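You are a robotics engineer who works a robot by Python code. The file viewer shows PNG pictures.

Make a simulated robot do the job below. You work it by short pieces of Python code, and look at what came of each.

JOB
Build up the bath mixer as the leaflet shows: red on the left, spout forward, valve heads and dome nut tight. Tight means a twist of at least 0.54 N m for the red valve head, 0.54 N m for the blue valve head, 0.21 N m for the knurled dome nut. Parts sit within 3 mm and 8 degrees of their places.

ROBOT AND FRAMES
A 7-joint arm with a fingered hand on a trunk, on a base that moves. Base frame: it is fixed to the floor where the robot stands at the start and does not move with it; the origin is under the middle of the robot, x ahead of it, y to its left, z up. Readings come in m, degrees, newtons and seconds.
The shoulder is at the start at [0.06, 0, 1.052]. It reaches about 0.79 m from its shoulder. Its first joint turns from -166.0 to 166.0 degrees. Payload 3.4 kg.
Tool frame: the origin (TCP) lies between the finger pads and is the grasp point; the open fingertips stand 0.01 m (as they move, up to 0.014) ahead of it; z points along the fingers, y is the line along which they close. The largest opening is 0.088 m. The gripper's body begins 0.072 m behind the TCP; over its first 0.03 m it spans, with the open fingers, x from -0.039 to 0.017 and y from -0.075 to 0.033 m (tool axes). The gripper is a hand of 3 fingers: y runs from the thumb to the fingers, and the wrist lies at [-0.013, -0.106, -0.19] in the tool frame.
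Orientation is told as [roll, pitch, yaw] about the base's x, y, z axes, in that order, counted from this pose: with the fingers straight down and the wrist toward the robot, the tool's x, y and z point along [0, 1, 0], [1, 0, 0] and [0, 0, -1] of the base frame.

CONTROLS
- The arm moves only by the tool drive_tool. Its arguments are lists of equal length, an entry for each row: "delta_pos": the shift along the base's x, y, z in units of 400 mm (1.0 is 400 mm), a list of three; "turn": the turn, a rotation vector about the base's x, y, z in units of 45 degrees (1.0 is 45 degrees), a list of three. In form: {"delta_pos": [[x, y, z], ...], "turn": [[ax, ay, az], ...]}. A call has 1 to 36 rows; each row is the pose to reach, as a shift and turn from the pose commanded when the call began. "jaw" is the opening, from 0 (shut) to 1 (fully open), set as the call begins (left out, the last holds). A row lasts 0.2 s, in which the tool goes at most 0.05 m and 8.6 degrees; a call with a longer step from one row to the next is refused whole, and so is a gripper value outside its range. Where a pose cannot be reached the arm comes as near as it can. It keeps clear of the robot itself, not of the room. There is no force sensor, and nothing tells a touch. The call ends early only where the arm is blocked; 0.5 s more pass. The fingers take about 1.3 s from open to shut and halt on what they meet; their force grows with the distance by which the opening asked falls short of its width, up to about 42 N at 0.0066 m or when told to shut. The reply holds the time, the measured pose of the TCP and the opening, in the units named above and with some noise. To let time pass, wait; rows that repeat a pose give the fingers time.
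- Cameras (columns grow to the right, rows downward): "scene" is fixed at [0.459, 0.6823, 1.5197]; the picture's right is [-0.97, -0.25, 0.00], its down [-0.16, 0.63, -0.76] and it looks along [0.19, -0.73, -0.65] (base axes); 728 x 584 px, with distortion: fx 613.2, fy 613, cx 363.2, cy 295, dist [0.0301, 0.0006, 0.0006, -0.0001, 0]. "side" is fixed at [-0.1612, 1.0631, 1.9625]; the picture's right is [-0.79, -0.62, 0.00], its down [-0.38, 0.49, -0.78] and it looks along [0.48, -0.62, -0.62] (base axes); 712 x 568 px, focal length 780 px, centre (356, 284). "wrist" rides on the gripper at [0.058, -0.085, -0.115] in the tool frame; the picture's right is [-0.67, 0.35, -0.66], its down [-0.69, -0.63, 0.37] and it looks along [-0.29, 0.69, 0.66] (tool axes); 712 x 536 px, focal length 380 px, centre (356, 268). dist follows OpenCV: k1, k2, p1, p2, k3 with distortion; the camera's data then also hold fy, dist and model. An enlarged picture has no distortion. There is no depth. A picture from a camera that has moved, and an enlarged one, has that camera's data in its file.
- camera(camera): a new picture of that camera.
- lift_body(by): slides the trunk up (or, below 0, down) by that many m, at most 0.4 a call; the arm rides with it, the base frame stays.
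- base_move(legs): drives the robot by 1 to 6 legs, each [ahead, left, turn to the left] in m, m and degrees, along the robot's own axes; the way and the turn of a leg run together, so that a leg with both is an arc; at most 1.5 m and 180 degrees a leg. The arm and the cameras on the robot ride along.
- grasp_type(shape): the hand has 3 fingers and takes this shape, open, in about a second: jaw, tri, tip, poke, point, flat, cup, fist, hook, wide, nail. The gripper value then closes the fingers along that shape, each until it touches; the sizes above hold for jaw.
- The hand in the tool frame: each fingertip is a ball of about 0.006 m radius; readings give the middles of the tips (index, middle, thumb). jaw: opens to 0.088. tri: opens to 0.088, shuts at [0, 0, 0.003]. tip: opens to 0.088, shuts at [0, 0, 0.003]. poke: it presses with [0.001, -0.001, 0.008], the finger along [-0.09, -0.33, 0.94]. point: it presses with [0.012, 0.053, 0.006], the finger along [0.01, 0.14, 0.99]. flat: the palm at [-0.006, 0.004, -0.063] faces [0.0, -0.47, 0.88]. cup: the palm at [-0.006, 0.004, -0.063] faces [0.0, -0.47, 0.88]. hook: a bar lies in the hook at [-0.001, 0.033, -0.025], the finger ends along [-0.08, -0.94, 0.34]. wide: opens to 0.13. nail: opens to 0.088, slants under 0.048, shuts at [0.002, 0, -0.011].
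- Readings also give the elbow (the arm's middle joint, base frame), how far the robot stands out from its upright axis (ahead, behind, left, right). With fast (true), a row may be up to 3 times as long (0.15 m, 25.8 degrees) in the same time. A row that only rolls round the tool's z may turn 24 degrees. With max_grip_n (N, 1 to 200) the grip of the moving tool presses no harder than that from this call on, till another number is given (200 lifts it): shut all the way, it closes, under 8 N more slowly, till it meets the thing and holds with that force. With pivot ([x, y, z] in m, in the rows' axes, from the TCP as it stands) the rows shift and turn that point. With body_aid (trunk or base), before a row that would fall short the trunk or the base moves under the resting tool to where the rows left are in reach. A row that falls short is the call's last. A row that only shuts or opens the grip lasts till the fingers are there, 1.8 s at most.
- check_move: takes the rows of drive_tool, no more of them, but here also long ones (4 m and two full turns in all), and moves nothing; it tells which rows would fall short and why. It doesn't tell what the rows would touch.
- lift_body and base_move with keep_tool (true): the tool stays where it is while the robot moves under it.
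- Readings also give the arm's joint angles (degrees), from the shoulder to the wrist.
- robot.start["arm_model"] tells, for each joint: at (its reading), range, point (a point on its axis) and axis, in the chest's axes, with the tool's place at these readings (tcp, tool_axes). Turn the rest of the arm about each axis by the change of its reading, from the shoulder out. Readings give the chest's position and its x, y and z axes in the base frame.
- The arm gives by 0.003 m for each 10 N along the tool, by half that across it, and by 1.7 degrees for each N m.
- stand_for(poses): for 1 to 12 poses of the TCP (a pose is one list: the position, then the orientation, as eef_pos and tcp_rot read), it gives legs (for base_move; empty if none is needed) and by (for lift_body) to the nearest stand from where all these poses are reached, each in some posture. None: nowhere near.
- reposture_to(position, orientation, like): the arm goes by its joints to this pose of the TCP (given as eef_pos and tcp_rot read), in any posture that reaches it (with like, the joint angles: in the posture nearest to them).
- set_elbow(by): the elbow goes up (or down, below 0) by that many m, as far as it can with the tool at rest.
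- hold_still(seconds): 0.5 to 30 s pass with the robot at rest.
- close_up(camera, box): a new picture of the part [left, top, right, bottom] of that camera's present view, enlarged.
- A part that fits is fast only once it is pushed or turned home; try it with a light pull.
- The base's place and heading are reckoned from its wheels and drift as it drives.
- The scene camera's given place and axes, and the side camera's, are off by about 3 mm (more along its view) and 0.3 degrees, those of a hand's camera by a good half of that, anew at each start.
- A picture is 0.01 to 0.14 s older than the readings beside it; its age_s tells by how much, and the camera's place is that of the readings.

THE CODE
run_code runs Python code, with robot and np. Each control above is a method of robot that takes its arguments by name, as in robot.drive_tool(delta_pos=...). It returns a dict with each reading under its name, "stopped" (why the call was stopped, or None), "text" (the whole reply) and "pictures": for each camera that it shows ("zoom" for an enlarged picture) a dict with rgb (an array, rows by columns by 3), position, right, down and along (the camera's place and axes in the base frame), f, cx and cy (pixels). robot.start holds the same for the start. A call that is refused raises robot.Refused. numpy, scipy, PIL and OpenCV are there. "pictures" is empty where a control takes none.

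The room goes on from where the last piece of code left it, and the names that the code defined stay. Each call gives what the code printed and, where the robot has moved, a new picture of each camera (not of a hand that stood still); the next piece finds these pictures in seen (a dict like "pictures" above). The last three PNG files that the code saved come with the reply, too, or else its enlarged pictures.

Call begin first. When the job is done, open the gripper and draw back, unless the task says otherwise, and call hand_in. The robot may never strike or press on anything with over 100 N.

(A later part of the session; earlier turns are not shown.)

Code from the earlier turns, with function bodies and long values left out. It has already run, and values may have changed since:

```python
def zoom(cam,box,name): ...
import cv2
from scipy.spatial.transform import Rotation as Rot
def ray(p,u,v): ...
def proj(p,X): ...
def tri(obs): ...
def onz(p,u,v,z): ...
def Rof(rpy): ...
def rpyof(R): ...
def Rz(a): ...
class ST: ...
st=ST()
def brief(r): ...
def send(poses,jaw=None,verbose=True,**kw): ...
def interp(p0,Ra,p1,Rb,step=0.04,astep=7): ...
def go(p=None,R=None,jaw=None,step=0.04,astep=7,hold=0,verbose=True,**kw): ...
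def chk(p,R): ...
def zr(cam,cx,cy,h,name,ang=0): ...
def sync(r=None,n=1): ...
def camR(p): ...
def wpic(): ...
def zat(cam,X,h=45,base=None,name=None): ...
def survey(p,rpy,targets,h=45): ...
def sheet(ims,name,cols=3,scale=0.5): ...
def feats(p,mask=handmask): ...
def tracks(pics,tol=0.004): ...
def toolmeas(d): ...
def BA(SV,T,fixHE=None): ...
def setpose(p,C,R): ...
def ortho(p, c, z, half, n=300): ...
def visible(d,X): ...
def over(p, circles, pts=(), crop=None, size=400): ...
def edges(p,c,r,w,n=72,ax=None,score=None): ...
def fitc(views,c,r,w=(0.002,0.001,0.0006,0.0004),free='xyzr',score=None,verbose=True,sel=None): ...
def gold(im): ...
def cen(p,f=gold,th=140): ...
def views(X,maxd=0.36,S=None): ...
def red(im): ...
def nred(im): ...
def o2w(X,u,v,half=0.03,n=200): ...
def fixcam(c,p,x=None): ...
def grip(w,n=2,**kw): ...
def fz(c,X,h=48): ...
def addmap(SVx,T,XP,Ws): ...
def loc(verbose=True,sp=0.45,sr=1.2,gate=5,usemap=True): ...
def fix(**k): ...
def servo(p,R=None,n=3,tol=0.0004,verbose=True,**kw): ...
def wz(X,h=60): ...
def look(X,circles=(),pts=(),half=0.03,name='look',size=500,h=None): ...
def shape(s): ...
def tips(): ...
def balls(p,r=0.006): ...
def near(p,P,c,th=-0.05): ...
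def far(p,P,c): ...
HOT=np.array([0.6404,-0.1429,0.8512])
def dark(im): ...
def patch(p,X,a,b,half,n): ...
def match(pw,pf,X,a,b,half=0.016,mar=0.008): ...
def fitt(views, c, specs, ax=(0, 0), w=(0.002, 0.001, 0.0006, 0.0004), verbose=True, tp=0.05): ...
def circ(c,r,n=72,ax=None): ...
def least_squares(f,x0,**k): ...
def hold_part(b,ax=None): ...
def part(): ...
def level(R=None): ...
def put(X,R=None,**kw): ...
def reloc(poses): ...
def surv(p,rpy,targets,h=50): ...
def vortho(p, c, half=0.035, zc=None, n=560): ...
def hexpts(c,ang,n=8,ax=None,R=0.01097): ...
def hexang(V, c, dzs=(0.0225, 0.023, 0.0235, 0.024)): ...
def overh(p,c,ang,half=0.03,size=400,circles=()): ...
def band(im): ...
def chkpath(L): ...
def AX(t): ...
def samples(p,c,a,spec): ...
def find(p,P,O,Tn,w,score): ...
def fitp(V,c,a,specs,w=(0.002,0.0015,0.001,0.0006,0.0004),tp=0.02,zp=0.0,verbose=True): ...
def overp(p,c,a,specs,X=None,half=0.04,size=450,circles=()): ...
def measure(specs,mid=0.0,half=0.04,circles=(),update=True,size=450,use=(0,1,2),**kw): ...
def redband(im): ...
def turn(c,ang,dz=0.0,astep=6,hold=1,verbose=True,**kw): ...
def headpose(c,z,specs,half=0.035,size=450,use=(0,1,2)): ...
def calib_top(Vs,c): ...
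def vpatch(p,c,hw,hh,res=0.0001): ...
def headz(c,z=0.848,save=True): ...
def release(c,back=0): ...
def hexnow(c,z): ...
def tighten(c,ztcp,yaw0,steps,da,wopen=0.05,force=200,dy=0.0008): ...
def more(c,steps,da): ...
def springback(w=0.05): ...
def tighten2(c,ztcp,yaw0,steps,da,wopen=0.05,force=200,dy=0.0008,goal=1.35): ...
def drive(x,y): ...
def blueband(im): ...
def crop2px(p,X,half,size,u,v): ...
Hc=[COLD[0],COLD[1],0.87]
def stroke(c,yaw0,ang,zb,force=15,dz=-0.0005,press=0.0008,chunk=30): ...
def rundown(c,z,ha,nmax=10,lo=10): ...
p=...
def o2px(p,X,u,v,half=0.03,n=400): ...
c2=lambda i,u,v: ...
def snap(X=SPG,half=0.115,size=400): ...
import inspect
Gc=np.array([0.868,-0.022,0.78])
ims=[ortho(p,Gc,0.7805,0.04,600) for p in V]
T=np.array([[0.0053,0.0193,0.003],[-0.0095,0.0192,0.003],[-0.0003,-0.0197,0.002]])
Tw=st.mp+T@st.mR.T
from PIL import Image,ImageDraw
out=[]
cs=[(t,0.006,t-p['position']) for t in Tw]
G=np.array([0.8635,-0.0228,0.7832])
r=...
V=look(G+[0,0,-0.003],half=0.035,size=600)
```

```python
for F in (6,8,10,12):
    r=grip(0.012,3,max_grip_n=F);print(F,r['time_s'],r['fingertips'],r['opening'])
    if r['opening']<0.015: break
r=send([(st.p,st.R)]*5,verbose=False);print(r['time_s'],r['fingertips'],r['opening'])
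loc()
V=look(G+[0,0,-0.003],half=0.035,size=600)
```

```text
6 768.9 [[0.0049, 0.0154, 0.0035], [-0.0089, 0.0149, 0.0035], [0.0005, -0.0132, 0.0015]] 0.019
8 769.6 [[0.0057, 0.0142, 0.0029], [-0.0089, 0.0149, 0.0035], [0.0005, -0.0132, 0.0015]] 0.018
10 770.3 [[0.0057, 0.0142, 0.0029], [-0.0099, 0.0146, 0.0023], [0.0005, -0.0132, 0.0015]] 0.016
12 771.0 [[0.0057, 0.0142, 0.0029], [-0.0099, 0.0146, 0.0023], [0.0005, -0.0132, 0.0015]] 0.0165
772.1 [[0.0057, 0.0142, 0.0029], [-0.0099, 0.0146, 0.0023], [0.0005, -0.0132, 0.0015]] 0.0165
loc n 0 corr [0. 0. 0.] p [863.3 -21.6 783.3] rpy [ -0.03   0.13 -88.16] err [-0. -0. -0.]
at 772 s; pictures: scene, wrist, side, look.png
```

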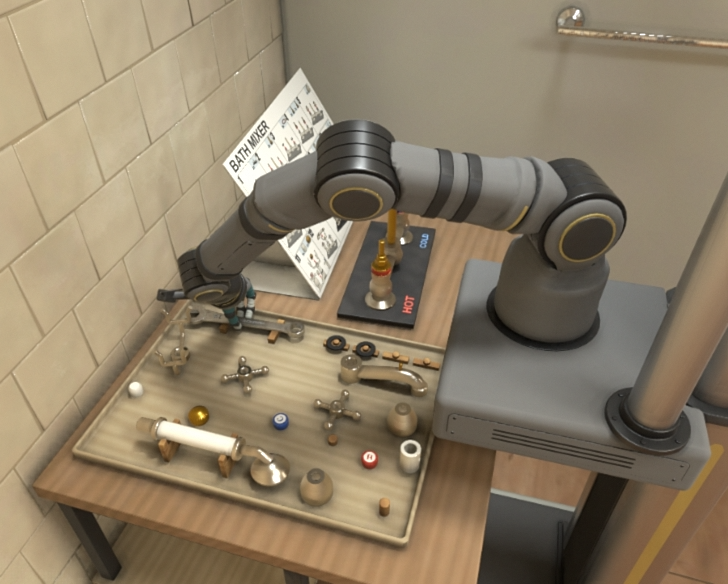

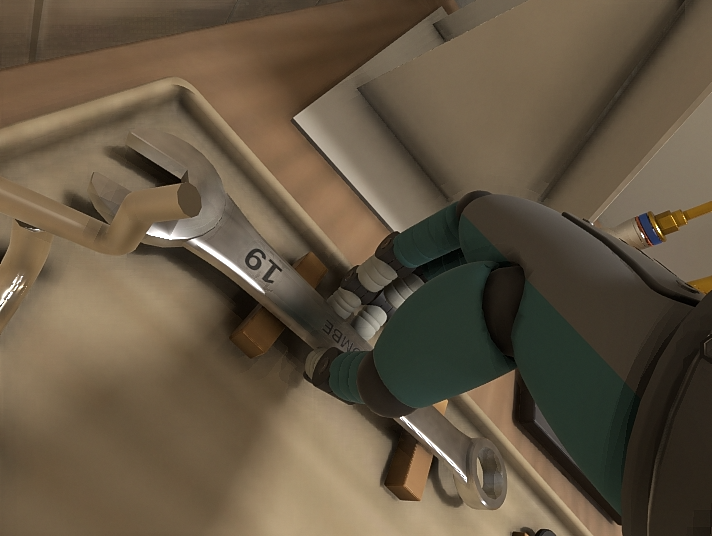

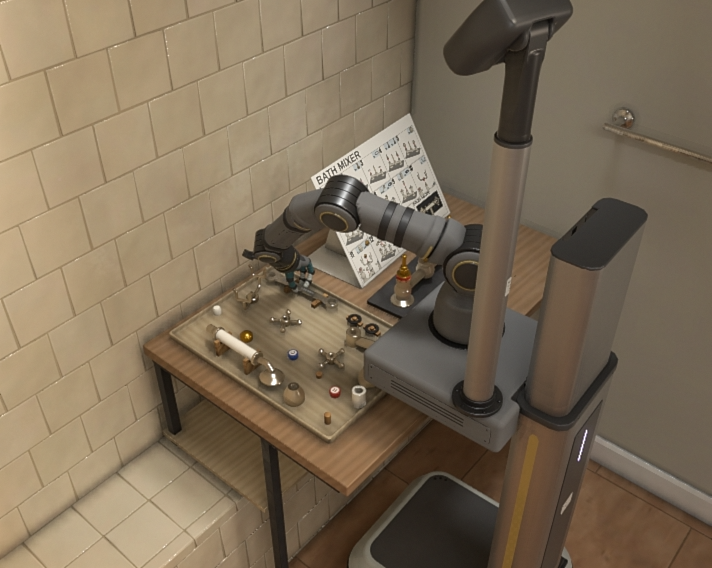

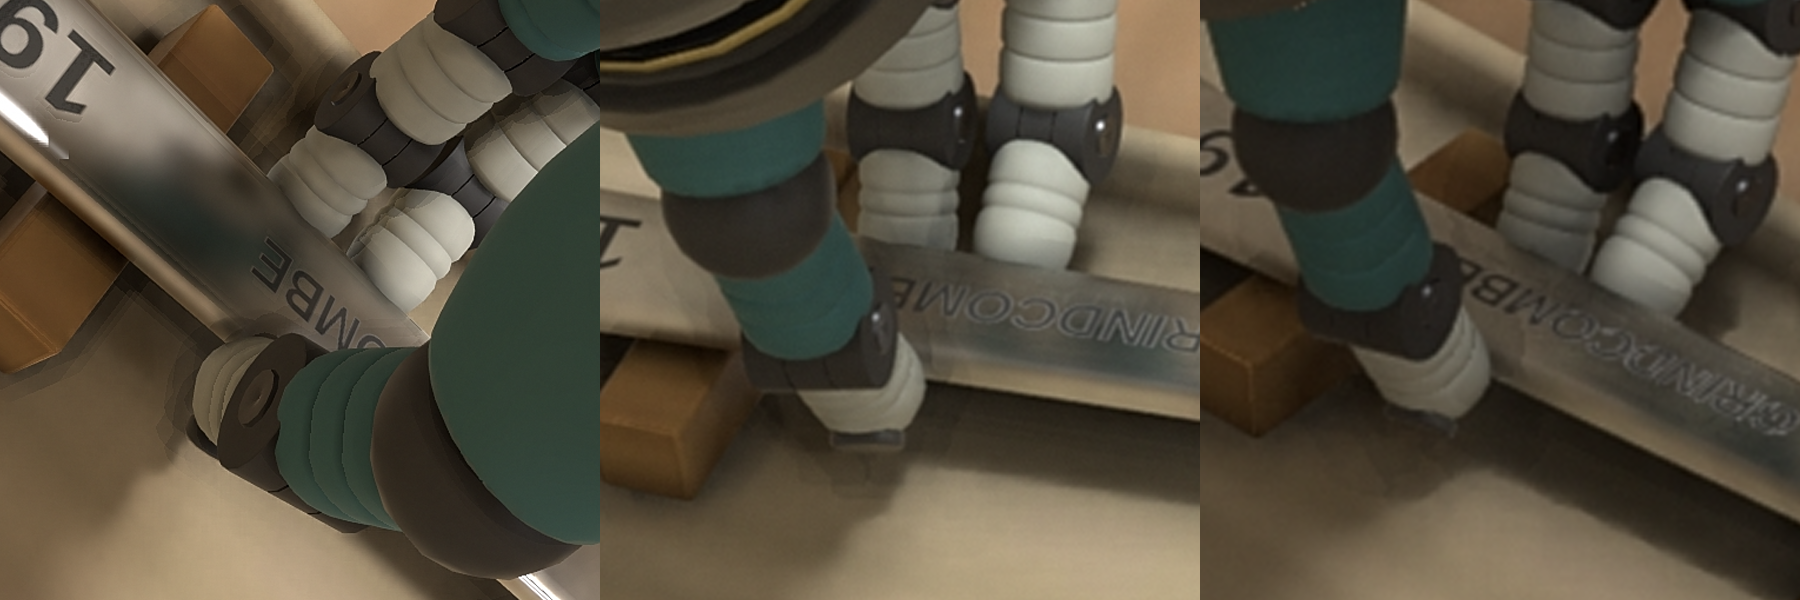

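```python
W0=st.W; P0=(st.mp.copy(),st.mR.copy())
r=go(st.p+[0,0,0.005],step=0.0015,hold=2);print(r['fingertips'],r['opening'])
loc();W1=st.W
r=robot.hold_still(seconds=3);print(r['fingertips'],r['opening'])
r=send([(st.p,st.R)],verbose=False);loc();W2=st.W
sheet([w['rgb'][100:536,60:560] for w in (W0,W1,W2)],'w',3,1)
V=look(G+[0,0,0.002],half=0.035,size=600)
```

```text
t=773.4 pos=[ 0.8621 -0.0224  0.7858] rot=[  0.    0.1 -88. ] open=0.0165 stop=None q=[-24.1, 66.6, -23.4, 77.4, -20.2, 47.2, 115.8]
[[0.0057, 0.0142, 0.0029], [-0.0099, 0.0146, 0.0023], [0.0005, -0.0132, 0.0015]] 0.0165
loc n 0 corr [0. 0. 0.] p [863.2 -22.7 786. ] rpy [ -0.04   0.13 -88.16] err [-0.1 -1.2 -2.3]
[[0.0057, 0.0142, 0.0029], [-0.0099, 0.0146, 0.0023], [0.0007, -0.0135, 0.0018]] 0.0163
loc n 0 corr [0. 0. 0.] p [863.2 -22.8 785.9] rpy [ -0.03   0.13 -88.16] err [-0.1 -1.2 -2.4]
at 777 s; pictures: scene, wrist, side, w.png, look.png
```

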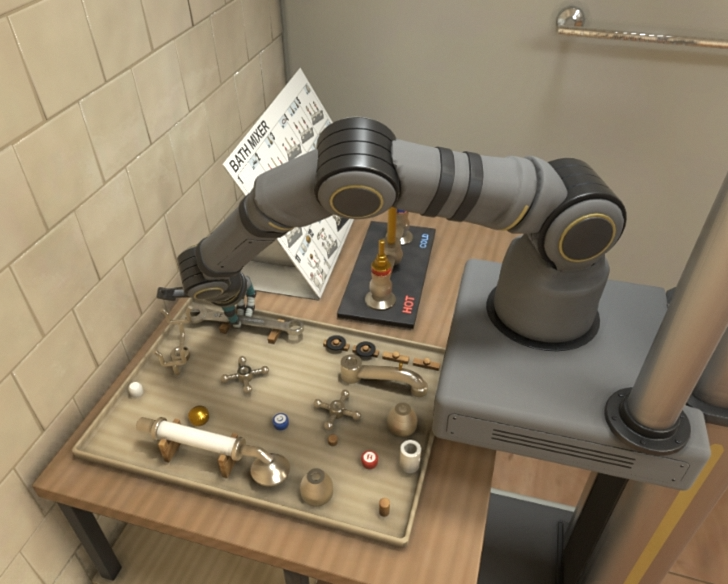

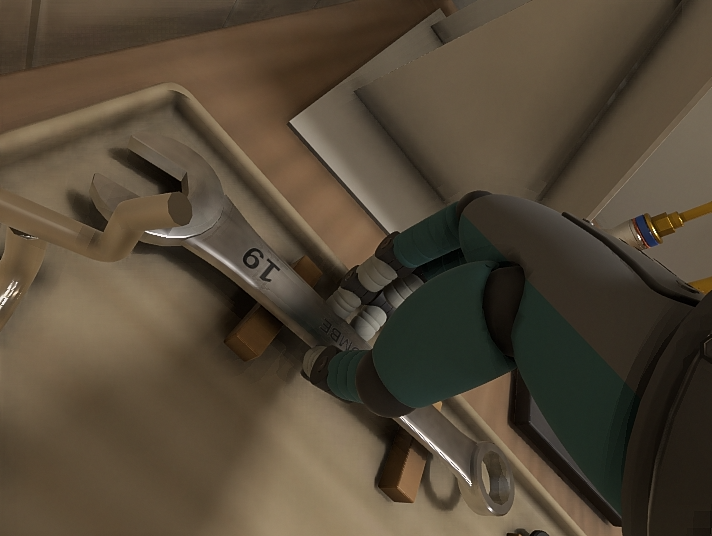

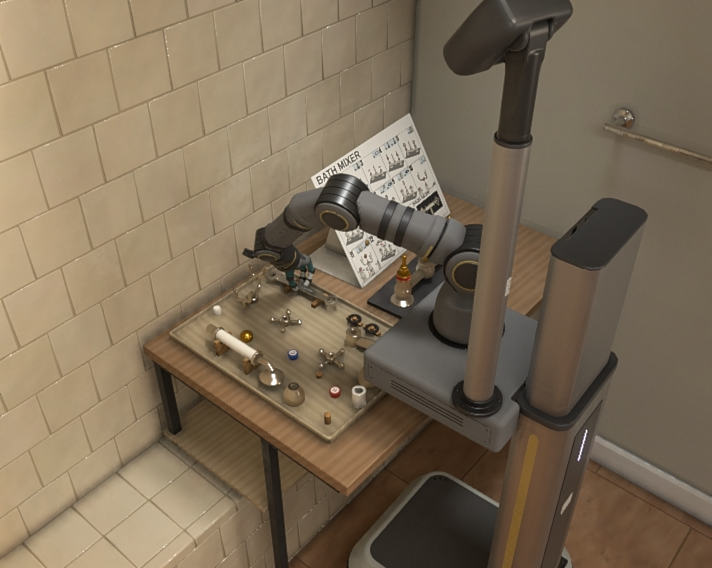

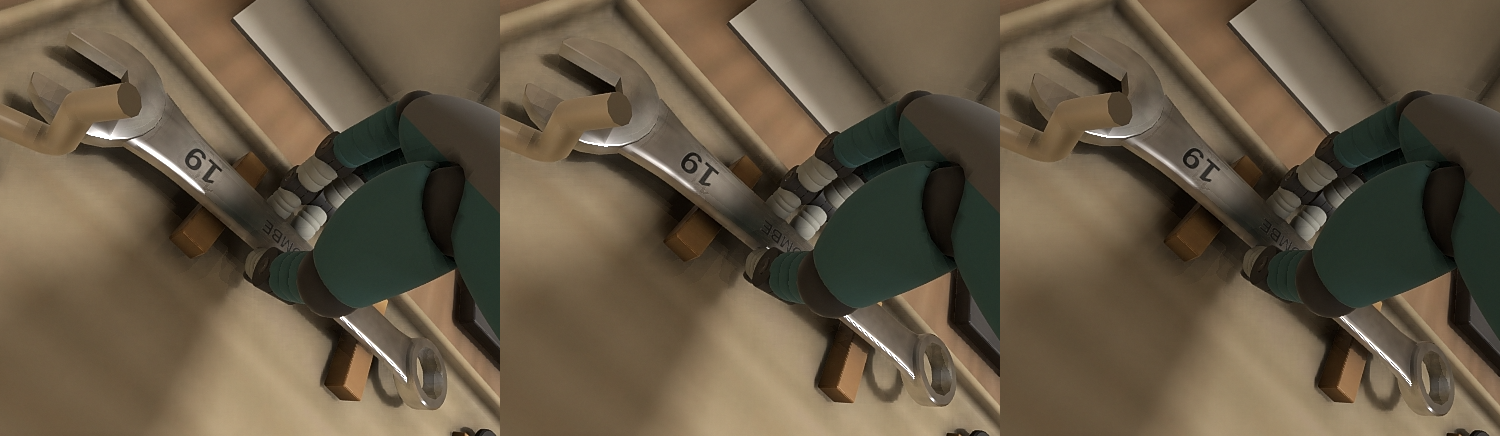

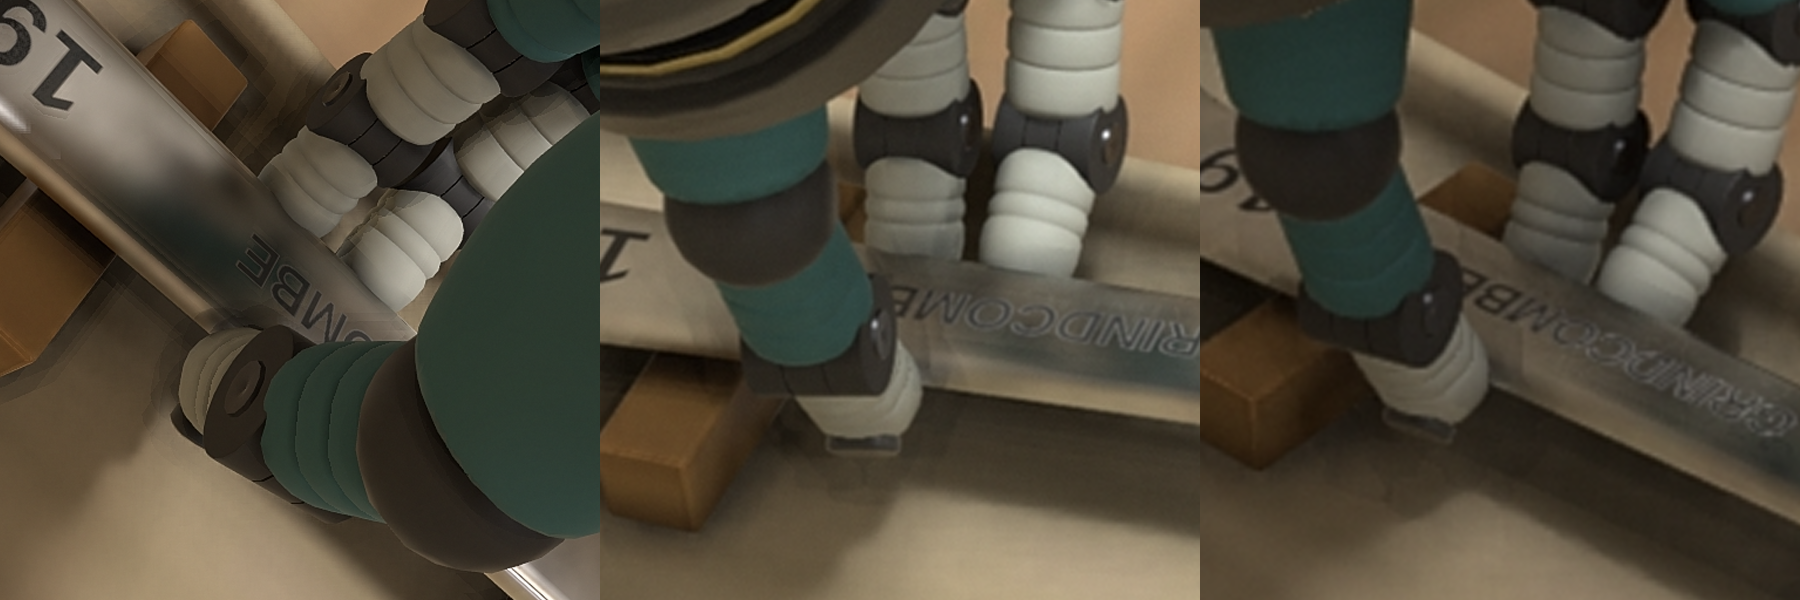

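```python
def gray(w): return cv2.cvtColor(np.ascontiguousarray(w['rgb']),cv2.COLOR_RGB2GRAY).astype(np.float32)
def hp(a): return a-cv2.GaussianBlur(a,(0,0),5)
def track(w0,w,boxes,s=14):
    A,B=hp(gray(w0)),hp(gray(w));o=[]
    for (u,v,h) in boxes:
        m=cv2.matchTemplate(B[v-h-s:v+h+s,u-h-s:u+h+s],A[v-h:v+h,u-h:u+h],cv2.TM_CCOEFF_NORMED);m=cv2.resize(m,None,fx=8,fy=8,interpolation=cv2.INTER_CUBIC)
        _,sc,_,(i,j)=cv2.minMaxLoc(m);o.append((round((i+.5)/8-.5-s,1),round((j+.5)/8-.5-s,1),round(sc,2)))
    return o
BX=[(262,265,20),(492,480,18),(335,332,12)]
r=go(st.p+[0,0,0.003],step=0.0015,hold=2)
for i in range(6):
    loc(verbose=False);print(st.last['time_s'],st.last['opening'],track(W2,st.W,BX),st.last['fingertips'])
    robot.hold_still(seconds=2);send([(st.p,st.R)],verbose=False)
loc()
sheet([w['rgb'][100:536,60:560] for w in (W2,st.W)],'w',2,1)
```

```text
t=777.8 pos=[ 0.8623 -0.0218  0.791 ] rot=[  0.    0.2 -88. ] open=0.0169 stop=None q=[-24.2, 65.8, -23.5, 78.0, -20.2, 47.3, 115.6]
777.8 0.0169 [(0.7, 3.7, 0.9), (-4.8, -9.4, 0.75), (1.4, 2.1, 0.77)] [[0.0052, 0.0129, 0.0028], [-0.0099, 0.0146, 0.0023], [0.0001, -0.0129, 0.0024]]
780.1 0.0169 [(1.2, 3.6, 0.91), (-5.8, -9.3, 0.75), (1.6, 2.1, 0.77)] [[0.0052, 0.0129, 0.0028], [-0.0099, 0.0146, 0.0023], [0.0001, -0.0129, 0.0024]]
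782.4 0.0159 [(-0.7, 4.2, 0.91), (-2.6, -8.6, 0.82), (0.7, 1.9, 0.79)] [[0.0052, 0.0129, 0.0028], [-0.0099, 0.0146, 0.0023], [0.0001, -0.0129, 0.0024]]
784.7 0.0152 [(-1.2, 3.8, 0.91), (-3.1, -7.6, 0.89), (-0.1, 2.1, 0.89)] [[0.0052, 0.0129, 0.0028], [-0.0099, 0.0146, 0.0023], [0.0001, -0.0129, 0.0024]]
787.0 0.0152 [(-1.2, 3.8, 0.91), (-3.1, -7.6, 0.89), (-0.1, 2.1, 0.88)] [[0.0052, 0.0129, 0.0028], [-0.0099, 0.0146, 0.0023], [0.0001, -0.0129, 0.0024]]
789.3 0.0152 [(-1.2, 3.8, 0.91), (-2.9, -7.4, 0.89), (0.1, 2.1, 0.89)] [[0.0052, 0.0129, 0.0028], [-0.0099, 0.0146, 0.0023], [0.0001, -0.0129, 0.0024]]
loc n 0 corr [0. 0. 0.] p [862.3 -23.1 790.2] rpy [  0.03   0.14 -88.15] err [-1.  -1.5 -1.1]
at 792 s; pictures: scene, wrist, side, w.png
```

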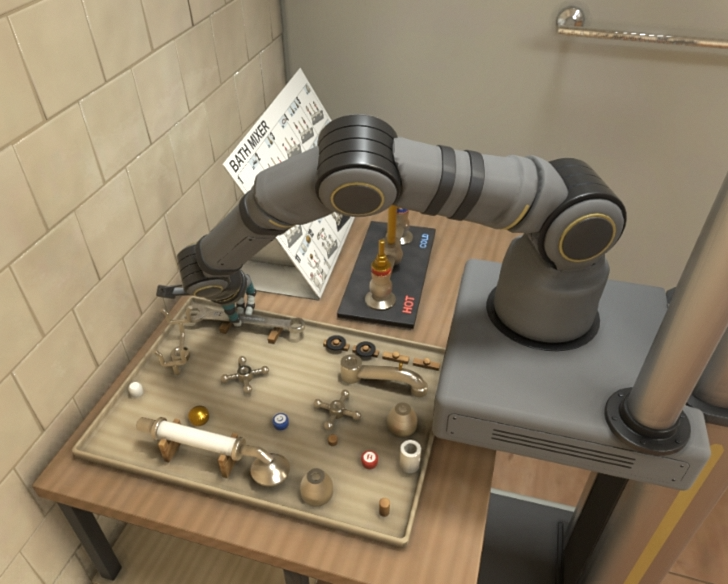

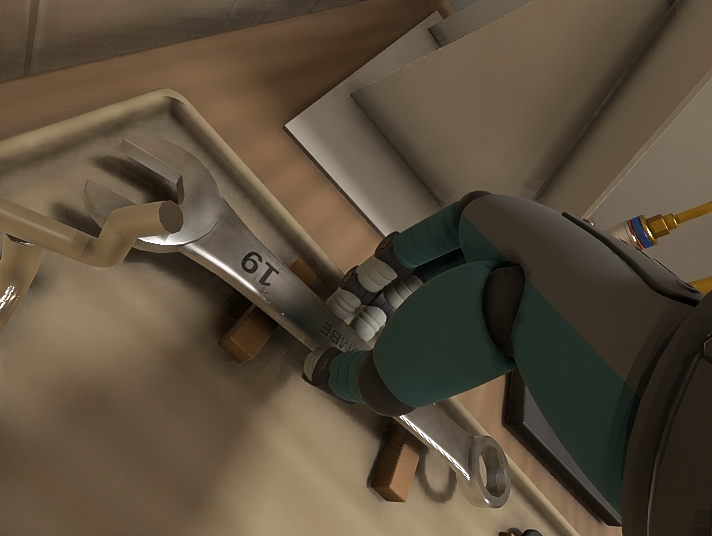

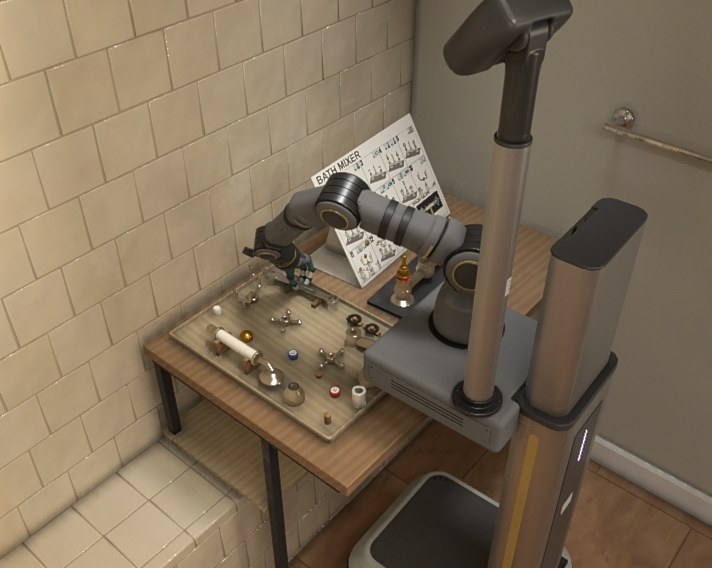

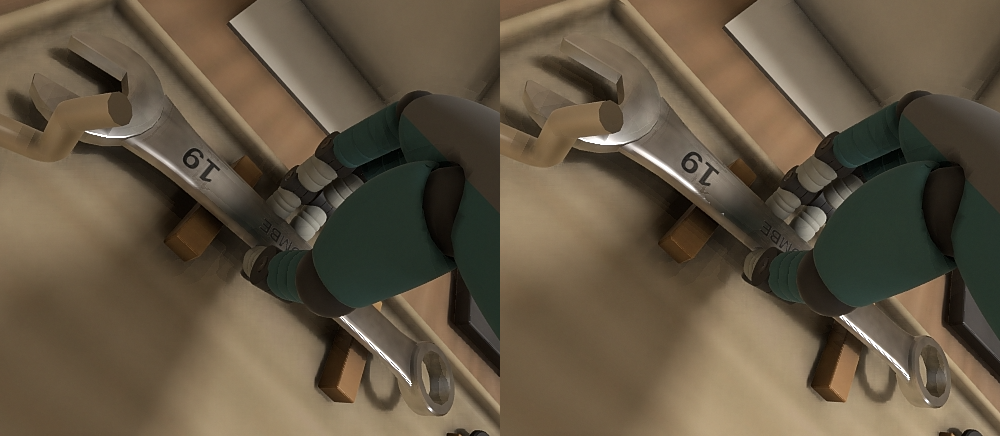

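```python
W3=st.W
r=grip(0.0,3,max_grip_n=12)
for i in range(4):
    loc(verbose=False);print(st.last['time_s'],st.last['opening'],track(W3,st.W,BX),st.last['fingertips'])
    robot.hold_still(seconds=1.5);send([(st.p,st.R)],verbose=False)
loc()
sheet([w['rgb'][100:536,60:560] for w in (W3,st.W)],'w',2,1)
ps=[[0.555,-0.14,0.866,0,0,-90],[0.555,-0.11,0.866,0,0,-112],[0.53,-0.165,0.866,0,0,-90],[0.563,-0.355,0.866,0,0,-81],[0.563,-0.31,0.866,0,0,-112],[0.54,-0.37,0.866,0,0,-81]]
print(robot.stand_for(poses=ps)['text'])
```

```text
792.4 0.0152 [(0.1, 0.1, 1.0), (-0.1, -0.1, 1.0), (0.1, -0.1, 0.99)] [[0.0052, 0.0129, 0.0028], [-0.0099, 0.0146, 0.0023], [0.0001, -0.0129, 0.0024]]
794.2 0.0152 [(0.1, 0.1, 1.0), (-0.1, -0.1, 1.0), (0.1, -0.1, 0.99)] [[0.0052, 0.0129, 0.0028], [-0.0099, 0.0146, 0.0023], [0.0001, -0.0129, 0.0024]]
796.0 0.0152 [(0.1, 0.1, 1.0), (-0.1, -0.1, 1.0), (0.1, 0.1, 0.99)] [[0.0052, 0.0129, 0.0028], [-0.0099, 0.0146, 0.0023], [0.0001, -0.0129, 0.0024]]
797.8 0.0153 [(0.2, -0.3, 0.99), (-0.1, 0.4, 0.99), (0.1, -0.2, 0.96)] [[0.0052, 0.0129, 0.0028], [-0.0099, 0.0146, 0.0023], [0.0001, -0.0129, 0.0024]]
loc n 0 corr [0. 0. 0.] p [862.3 -23.1 790.2] rpy [  0.03   0.14 -88.15] err [-1.  -1.5 -1.1]
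legs: [[-0.075, 0.0, 0.0]]
by: 0.0
at 800 s; pictures: scene, wrist, side, w.png
```

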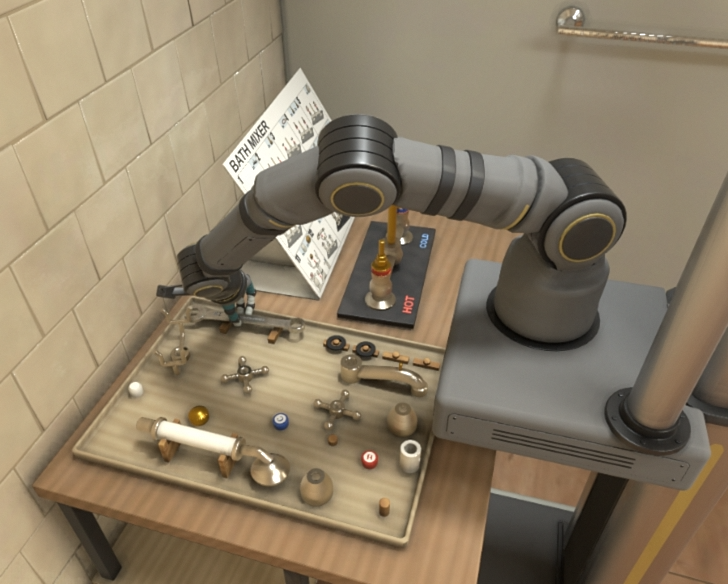

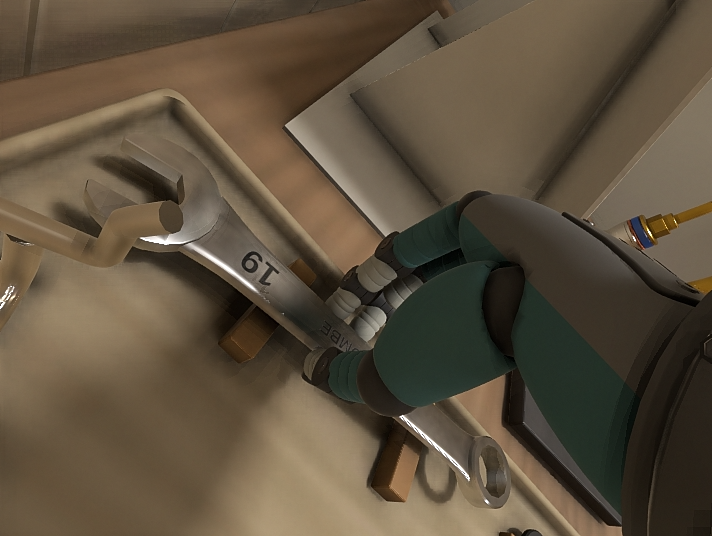

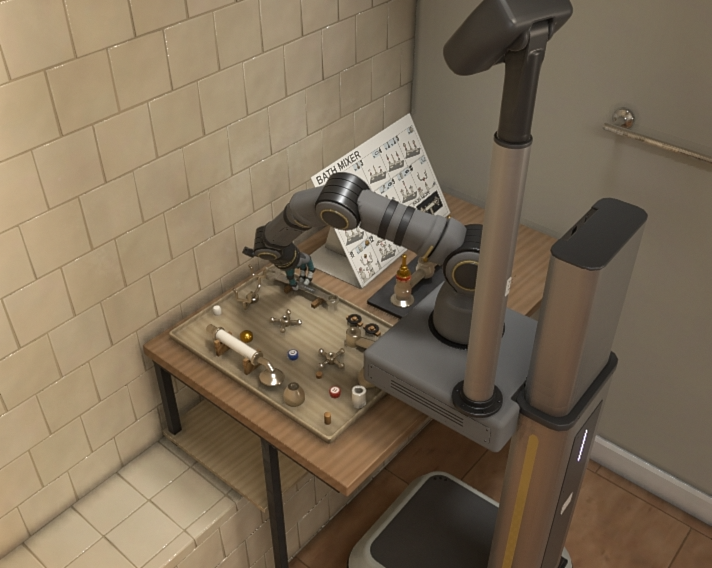

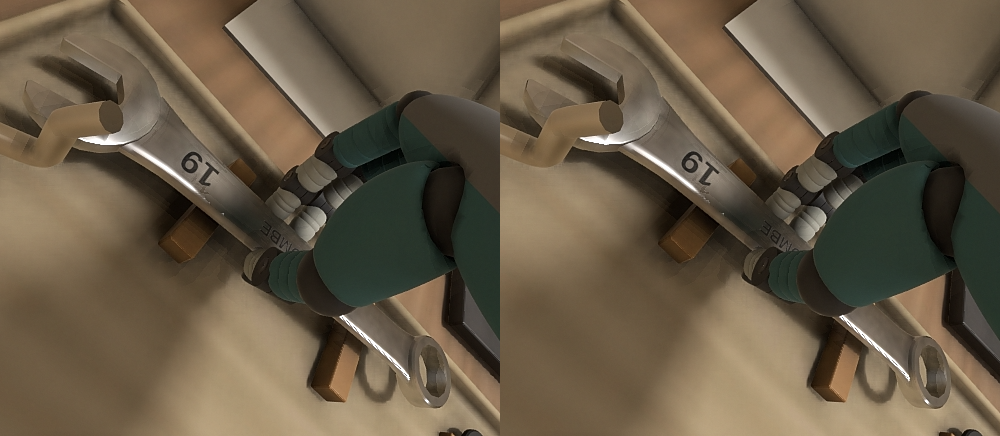

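```python
SPPICK=(np.array([0.8633,-0.0216,0.7833]),st.R.copy())
go([0.8625,-0.032,0.805],step=0.005,verbose=False)
go([0.85,-0.032,0.862],step=0.012,hold=1)
loc();print(track(W3,st.W,BX),st.last['opening'])
drive(0.12,0.0176)
send([(st.p,st.R)]);loc();print(track(W3,st.W,BX),st.last['opening'])
sheet([w['rgb'] for w in (st.W,)],'w',1,1)
```

```text
t=802.2 pos=[ 0.8475 -0.032   0.8616] rot=[ -0.4  -0.1 -87.9] open=0.0153 stop=None q=[-26.1, 52.7, -26.0, 87.7, -21.5, 49.7, 111.4]
loc n 0 corr [0. 0. 0.] p [848.5 -33.1 861.4] rpy [ -0.44   0.02 -88.08] err [-1.5 -1.1 -0.6]
[(0.2, -0.4, 0.9), (-0.3, 0.4, 0.39), (-0.1, -0.2, 0.93)] 0.0153
t=804.2 pos=[ 0.6536 -0.0306  0.8603] rot=[ -0.3  -0.1 -87.8] open=0.0153 stop=None q=[-26.3, 52.7, -26.1, 87.9, -21.5, 49.5, 111.7] [0.1232, 0.0181, 0.3]
t=804.5 pos=[ 0.6537 -0.0309  0.8605] rot=[ -0.3  -0.1 -87.8] open=0.0153 stop=None q=[-26.3, 52.7, -26.1, 87.9, -21.5, 49.5, 111.7]
loc n 19 corr [0.3 0.  0.1] p [653.8 -31.8 860.4] rpy [ -0.3  -0.  -88. ] err [ 0.2 -1.2  0.1]
[(0.2, -0.6, 0.82), (-0.1, 0.7, 0.84), (-0.1, -0.3, 0.89)] 0.0153
at 805 s; pictures: scene, wrist, side, w.png
```

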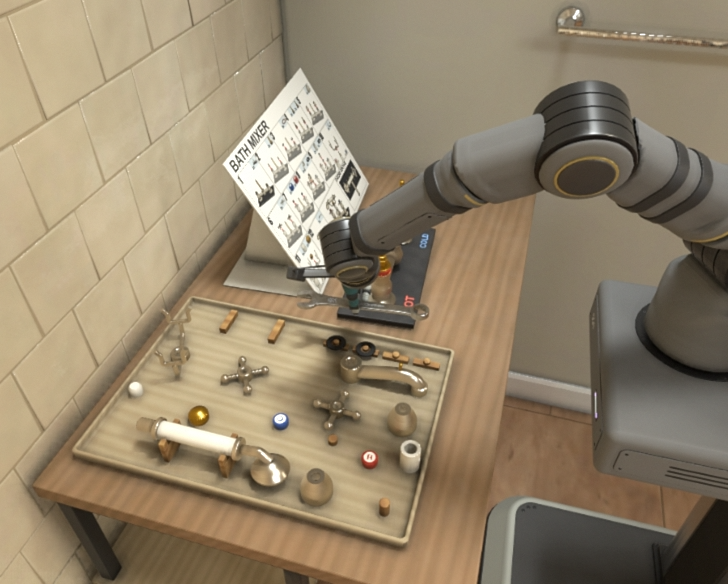

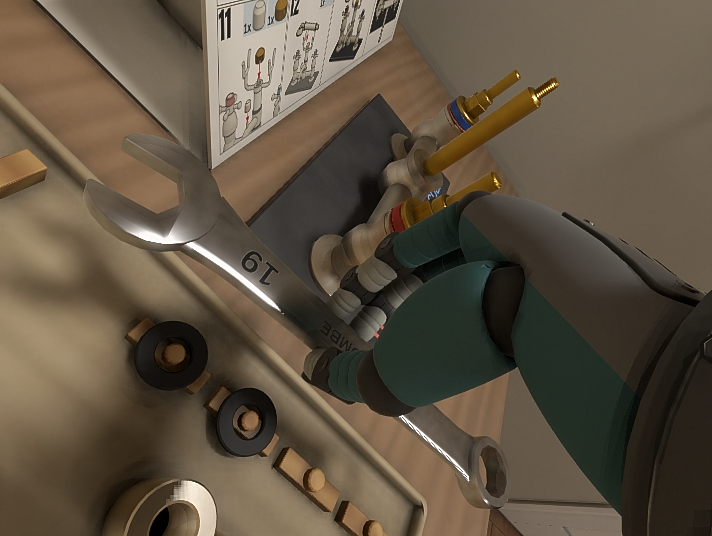

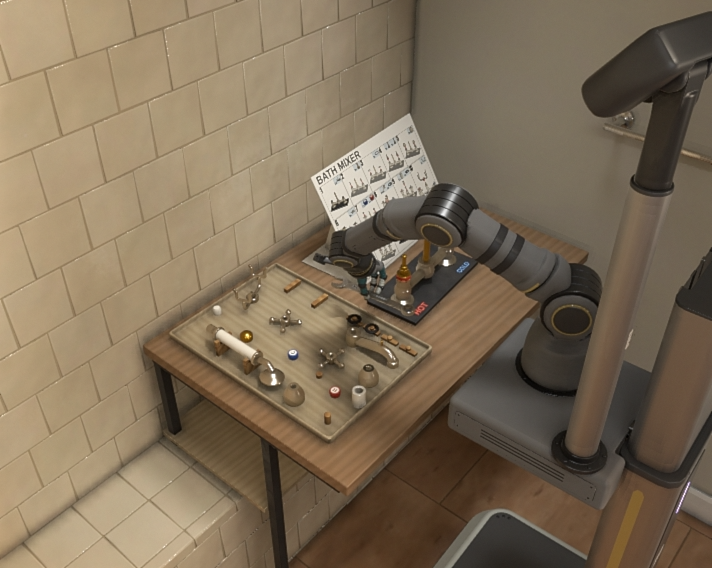

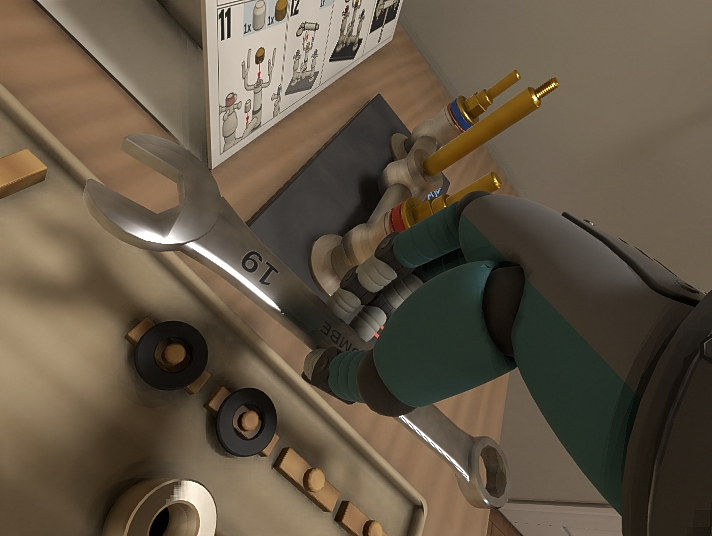

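```python
go([0.51,-0.035,0.866],[0,0,-90],step=0.02,verbose=False)
reloc([([0.51,-0.11,0.866],[0,0,-90]),([0.51,-0.15,0.866],[0,0,-90])])
print(track(W3,st.W,BX),st.last['opening'])
X=st.mp+st.mR@np.array([0.082,0,0.004])
V=look(X,half=0.045,size=600)
```

```text
loc n 3 corr [0. 0. 0.] p [ 508.3 -110.8  866.5] rpy [ -0.03   0.11 -90.07] err [-1.7 -0.8  0.5]
loc n 4 corr [0. 0. 0.] p [ 508.5 -151.1  864. ] rpy [ -0.03   0.1  -90.03] err [-1.5 -1.1 -2. ]
[[ 0.     -0.     -0.1764]
 [ 0.      0.     -0.1764]]
[[0.1815 1.224  0.0297]
 [0.1815 1.224  0.0297]]
loc n 4 corr [0. 0. 0.] p [ 508.5 -151.1  864. ] rpy [ -0.03   0.1  -90.03] err [-1.5 -1.1 -2. ]
[(-0.7, -0.4, 0.81), (0.7, 0.3, 0.69), (-0.6, -0.3, 0.87)] 0.0153
at 808 s; pictures: scene, wrist, side, look.png
```

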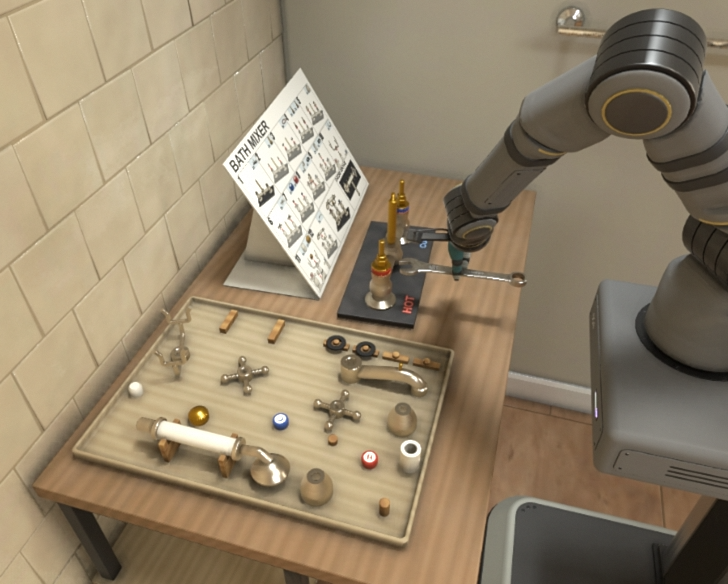

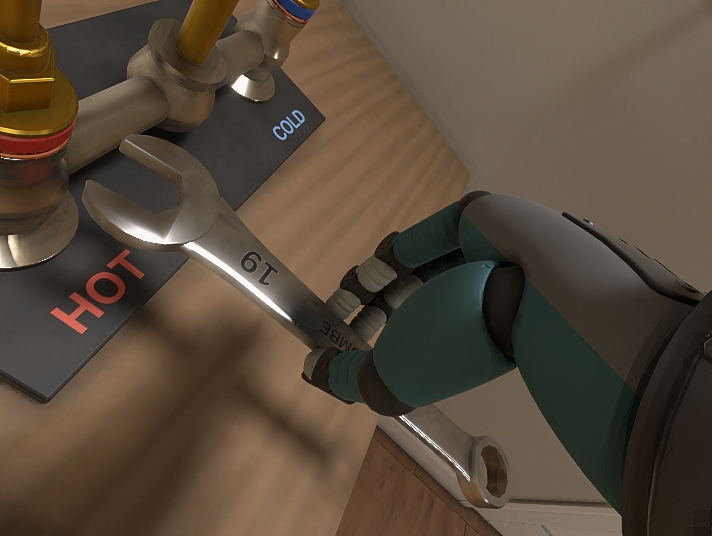

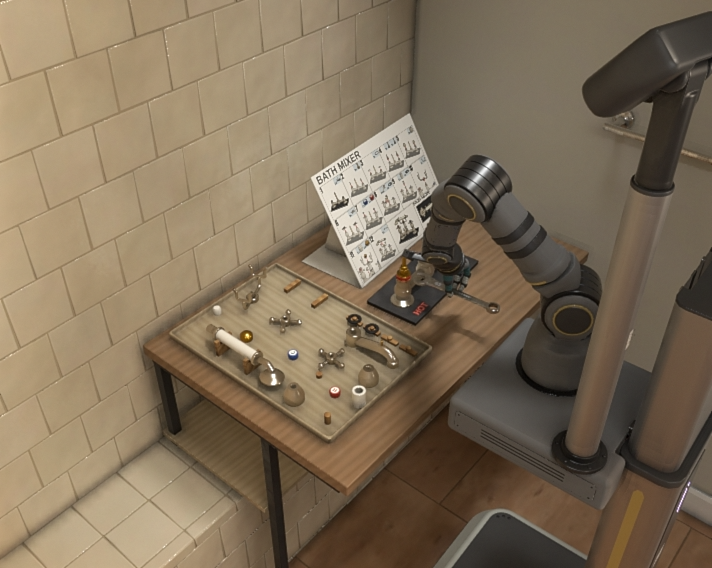

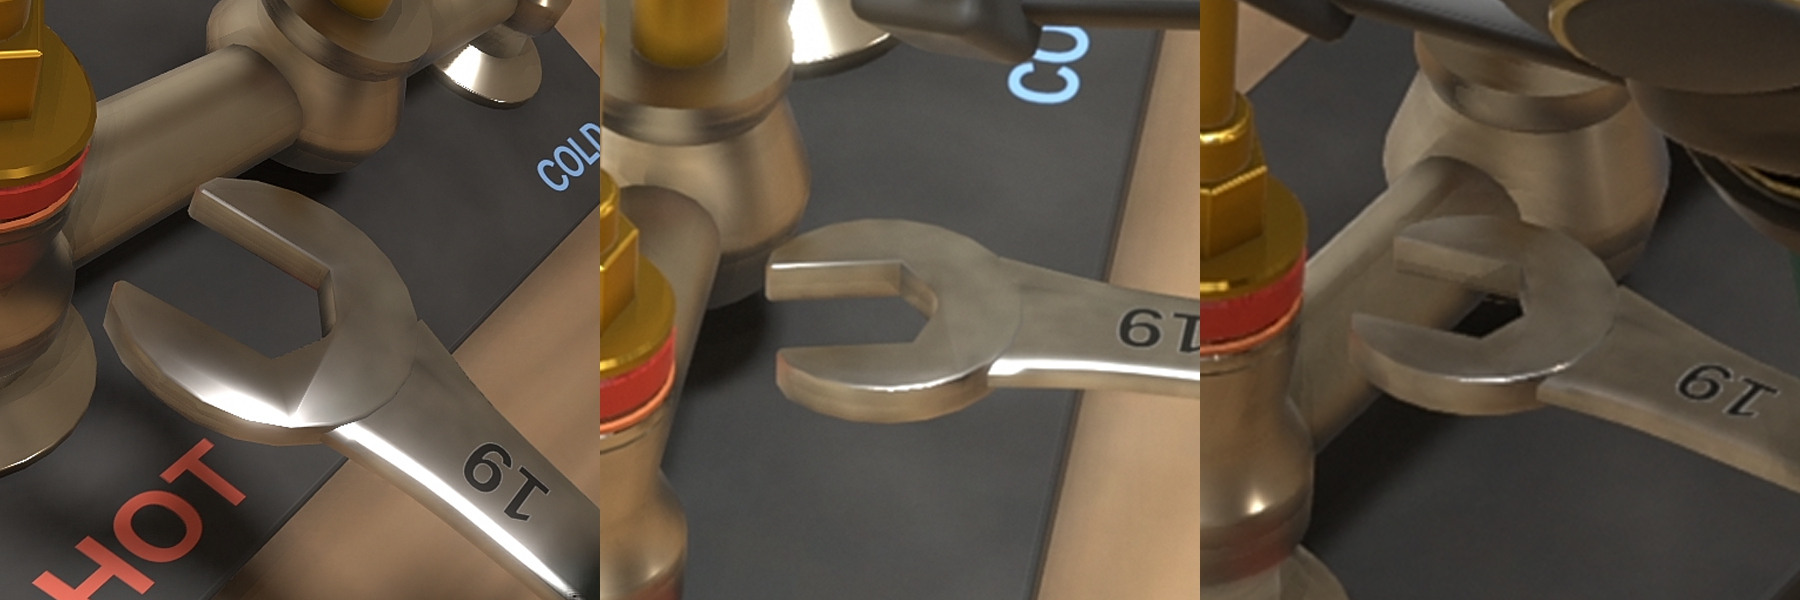

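```python
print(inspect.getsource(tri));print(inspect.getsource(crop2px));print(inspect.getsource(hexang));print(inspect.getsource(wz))
cl={'A':[(199,186),(170,265),(196,238)],'C':[(331,265),(302,261),(322,264)],'D':[(332,332),(337,304),(322,313)],'E':[(272,359),(313,343),(281,337)],'B':[(121,283),(178,352),(153,314)]}
for k,v in cl.items():
    obs=[(p,crop2px(p,X,0.045,600,*uv)) for p,uv in zip(V,v)]
    print(k,tri(obs),tri(obs[1:]))
Hc=np.array([HOT[0],HOT[1],0.0])
cs=[(Hc+[0,0,0.856],0.017),(Hc+[0,0,0.846],0.017),(Hc+[0,0,0.870],0.0095),(Hc+[0,0,0.878],0.008)]
V2=look(Hc+[0,0,0.862],cs,half=0.03,size=600)
```

```text
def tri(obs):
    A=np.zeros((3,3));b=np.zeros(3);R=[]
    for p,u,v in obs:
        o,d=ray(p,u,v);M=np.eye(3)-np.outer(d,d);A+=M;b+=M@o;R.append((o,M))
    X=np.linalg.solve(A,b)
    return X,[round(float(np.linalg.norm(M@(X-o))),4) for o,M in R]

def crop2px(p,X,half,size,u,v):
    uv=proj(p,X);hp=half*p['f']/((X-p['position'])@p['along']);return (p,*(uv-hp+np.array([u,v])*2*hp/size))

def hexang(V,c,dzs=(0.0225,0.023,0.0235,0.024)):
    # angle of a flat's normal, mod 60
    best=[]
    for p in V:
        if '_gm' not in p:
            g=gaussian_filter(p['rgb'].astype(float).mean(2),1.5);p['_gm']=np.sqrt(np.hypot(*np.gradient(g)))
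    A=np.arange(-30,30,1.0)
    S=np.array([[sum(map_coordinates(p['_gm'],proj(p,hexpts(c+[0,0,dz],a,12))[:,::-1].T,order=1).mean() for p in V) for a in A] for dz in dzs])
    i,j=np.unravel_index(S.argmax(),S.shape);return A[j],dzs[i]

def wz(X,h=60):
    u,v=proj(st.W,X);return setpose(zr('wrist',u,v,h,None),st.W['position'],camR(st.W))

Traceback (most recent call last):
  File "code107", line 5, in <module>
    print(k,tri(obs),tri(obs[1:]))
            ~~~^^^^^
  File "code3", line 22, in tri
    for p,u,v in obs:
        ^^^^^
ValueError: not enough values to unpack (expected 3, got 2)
at 808 s; pictures: none, as the robot has not moved
```

```python
for k,v in cl.items():
    obs=[crop2px(p,X,0.045,600,*uv) for p,uv in zip(V,v)]
    print(k,tri(obs),tri(obs[1:]))
Hc=np.array([HOT[0],HOT[1],0.0])
cs=[(Hc+[0,0,0.856],0.017),(Hc+[0,0,0.846],0.017),(Hc+[0,0,0.870],0.0095),(Hc+[0,0,0.878],0.008)]
V2=look(Hc+[0,0,0.862],cs,half=0.03,size=600)
```

```text
A (array([ 0.6108, -0.1533,  0.8608]), [0.0002, 0.0002, 0.0001]) (array([ 0.6109, -0.1535,  0.8607]), [0.0001, 0.0001])
C (array([ 0.5918, -0.1589,  0.8613]), [0.0, 0.0001, 0.0001]) (array([ 0.5918, -0.159 ,  0.8613]), [0.0001, 0.0001])
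D (array([ 0.5843, -0.1486,  0.8623]), [0.0007, 0.0002, 0.0005]) (array([ 0.5844, -0.1479,  0.8626]), [0.0002, 0.0002])
E (array([ 0.586 , -0.1392,  0.862 ]), [0.0002, 0.0003, 0.0003]) (array([ 0.5864, -0.14  ,  0.8614]), [0.0002, 0.0002])
B (array([ 0.6051, -0.1336,  0.8606]), [0.0005, 0.0004, 0.0003]) (array([ 0.6057, -0.1345,  0.86  ]), [0.0002, 0.0002])
at 808 s; pictures: look.png
```

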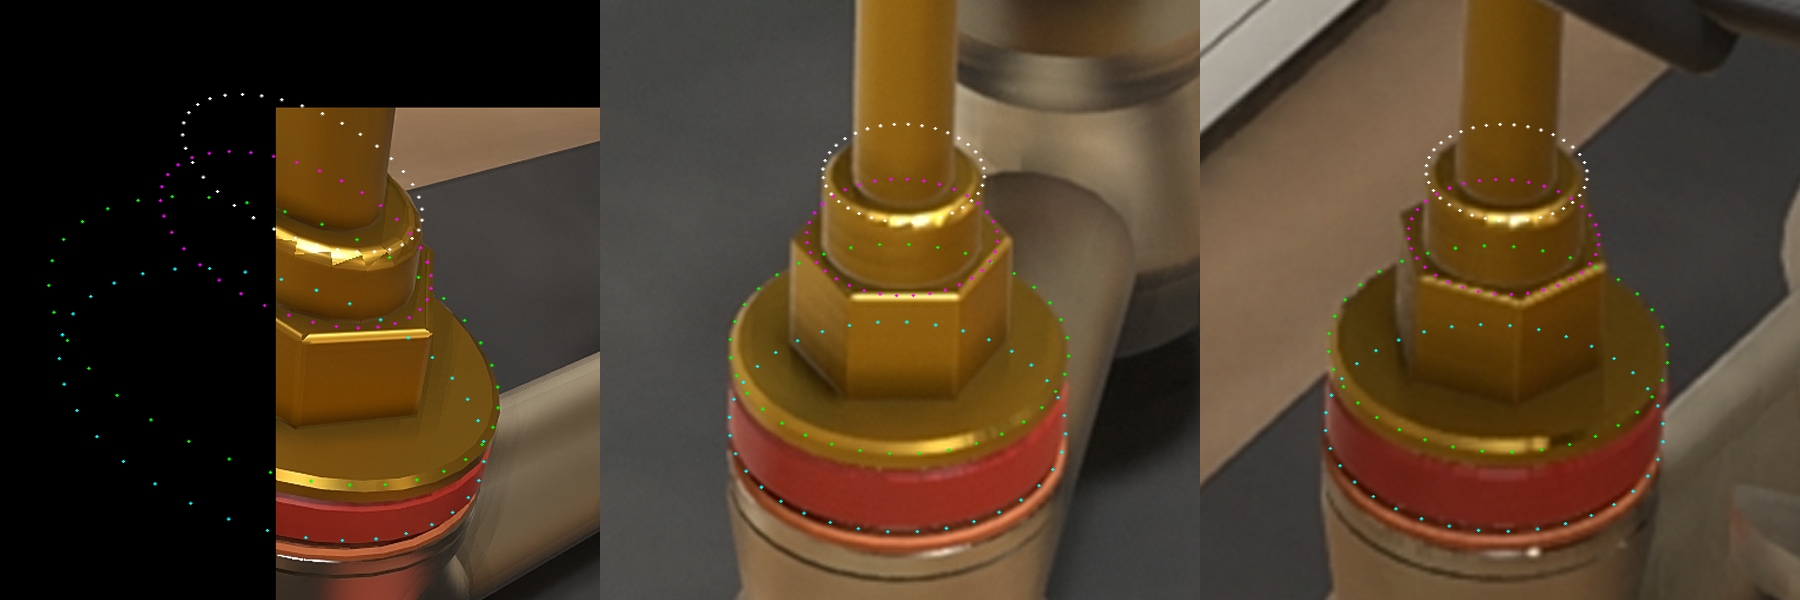

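```python
print('hex',hexang(V2[1:],Hc+[0,0,0.846],dzs=(0.0235,0.024,0.0245)))
def mkR(yaw,pitch,roll): return Rot.from_euler('ZYX',[yaw,-pitch,roll],degrees=True).as_matrix()
def hold_sp(o,R): st.so=st.mR.T@(np.array(o)-st.mp);st.sR=st.mR.T@R
def sp_now(): return st.mp+st.mR@st.so, st.mR@st.sR
def sp_pose(c,yaw,back=0.0,z=0.863,side=0.0):
    Rs=mkR(yaw,0,0);R=Rs@st.sR.T;o=np.array([c[0],c[1],z])+Rs@[-back,side,0];return o-R@st.so,R
JM=np.array([[0.0143,-0.01,0.004],[-0.0056,-0.01,0.004],[-0.0113,0,0.004],[-0.0056,0.01,0.004],[0.0143,0.01,0.004]])
def jawpts(dz=0):
    o,R=sp_now();P=np.concatenate([JM[i]+(JM[i+1]-JM[i])*np.linspace(0,1,5)[:,None] for i in range(4)])+[0,0,dz];return o+P@R.T
def dots(p,sets,X,half,size):
    im=over(p,(),crop=(X,half),size=size);uv=proj(p,X);hp_=half*p['f']/((np.array(X)-p['position'])@p['along']);s=size/(2*hp_);o=uv-hp_
    cols=[(0,255,0),(0,255,255),(255,0,255),(255,255,255)]
    for k,S in enumerate(sets):
        for u,v in (proj(p,S)-o)*s: cv2.circle(im,(int(round(u*8)),int(round(v*8))),9,cols[k%4],-1,cv2.LINE_AA,3)
    return im
def splook(c,ang,half=0.03,size=600):
    o,R=sp_now();X=(o+np.array([c[0],c[1],0.863]))/2;V=look(X,name=None,half=half)
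    hx=np.array([c[0],c[1],0.870])
    sheet([dots(p,[jawpts(),hexpts(hx,ang,4)],X,half,size) for p in V],'look',3,1)
    d=mkR(ang+30,0,0).T@(o-np.array([c[0],c[1],0]))
    print('spanner rel',np.round(d*1e3,1),'ypr',np.round(Rot.from_matrix(R).as_euler('ZYX',degrees=True),1),'track',track(W3,st.W,BX),st.last['opening'])
    return V,X
hold_sp([0.5942,-0.1475,0.8574],mkR(16.35,-2.3,0.8))
p,R=sp_pose(HOT,14.5,0.023);print(p,rpyof(R))
servo(p,R,step=0.008)
V,X=splook(HOT,-15.5)
```

```text
hex (np.float64(-15.0), 0.0245)
[ 0.5322 -0.1495  0.8659] [  2.4036  -0.0181 -91.8599]
servo 2 [ 531.2 -150.8  866.4] [  2.52   0.13 -91.62] open 0.0153 q [-27.1, 39.2, -40.7, 122.2, -31.5, 24.0, 115.5]
spanner rel [-24.1  -0.6 863.6] ypr [14.7 -0.2  0.1] track [(-0.9, -0.2, 0.81), (1.1, -0.1, 0.67), (-0.6, -0.3, 0.86)] 0.0153
at 810 s; pictures: scene, wrist, side, look.png
```

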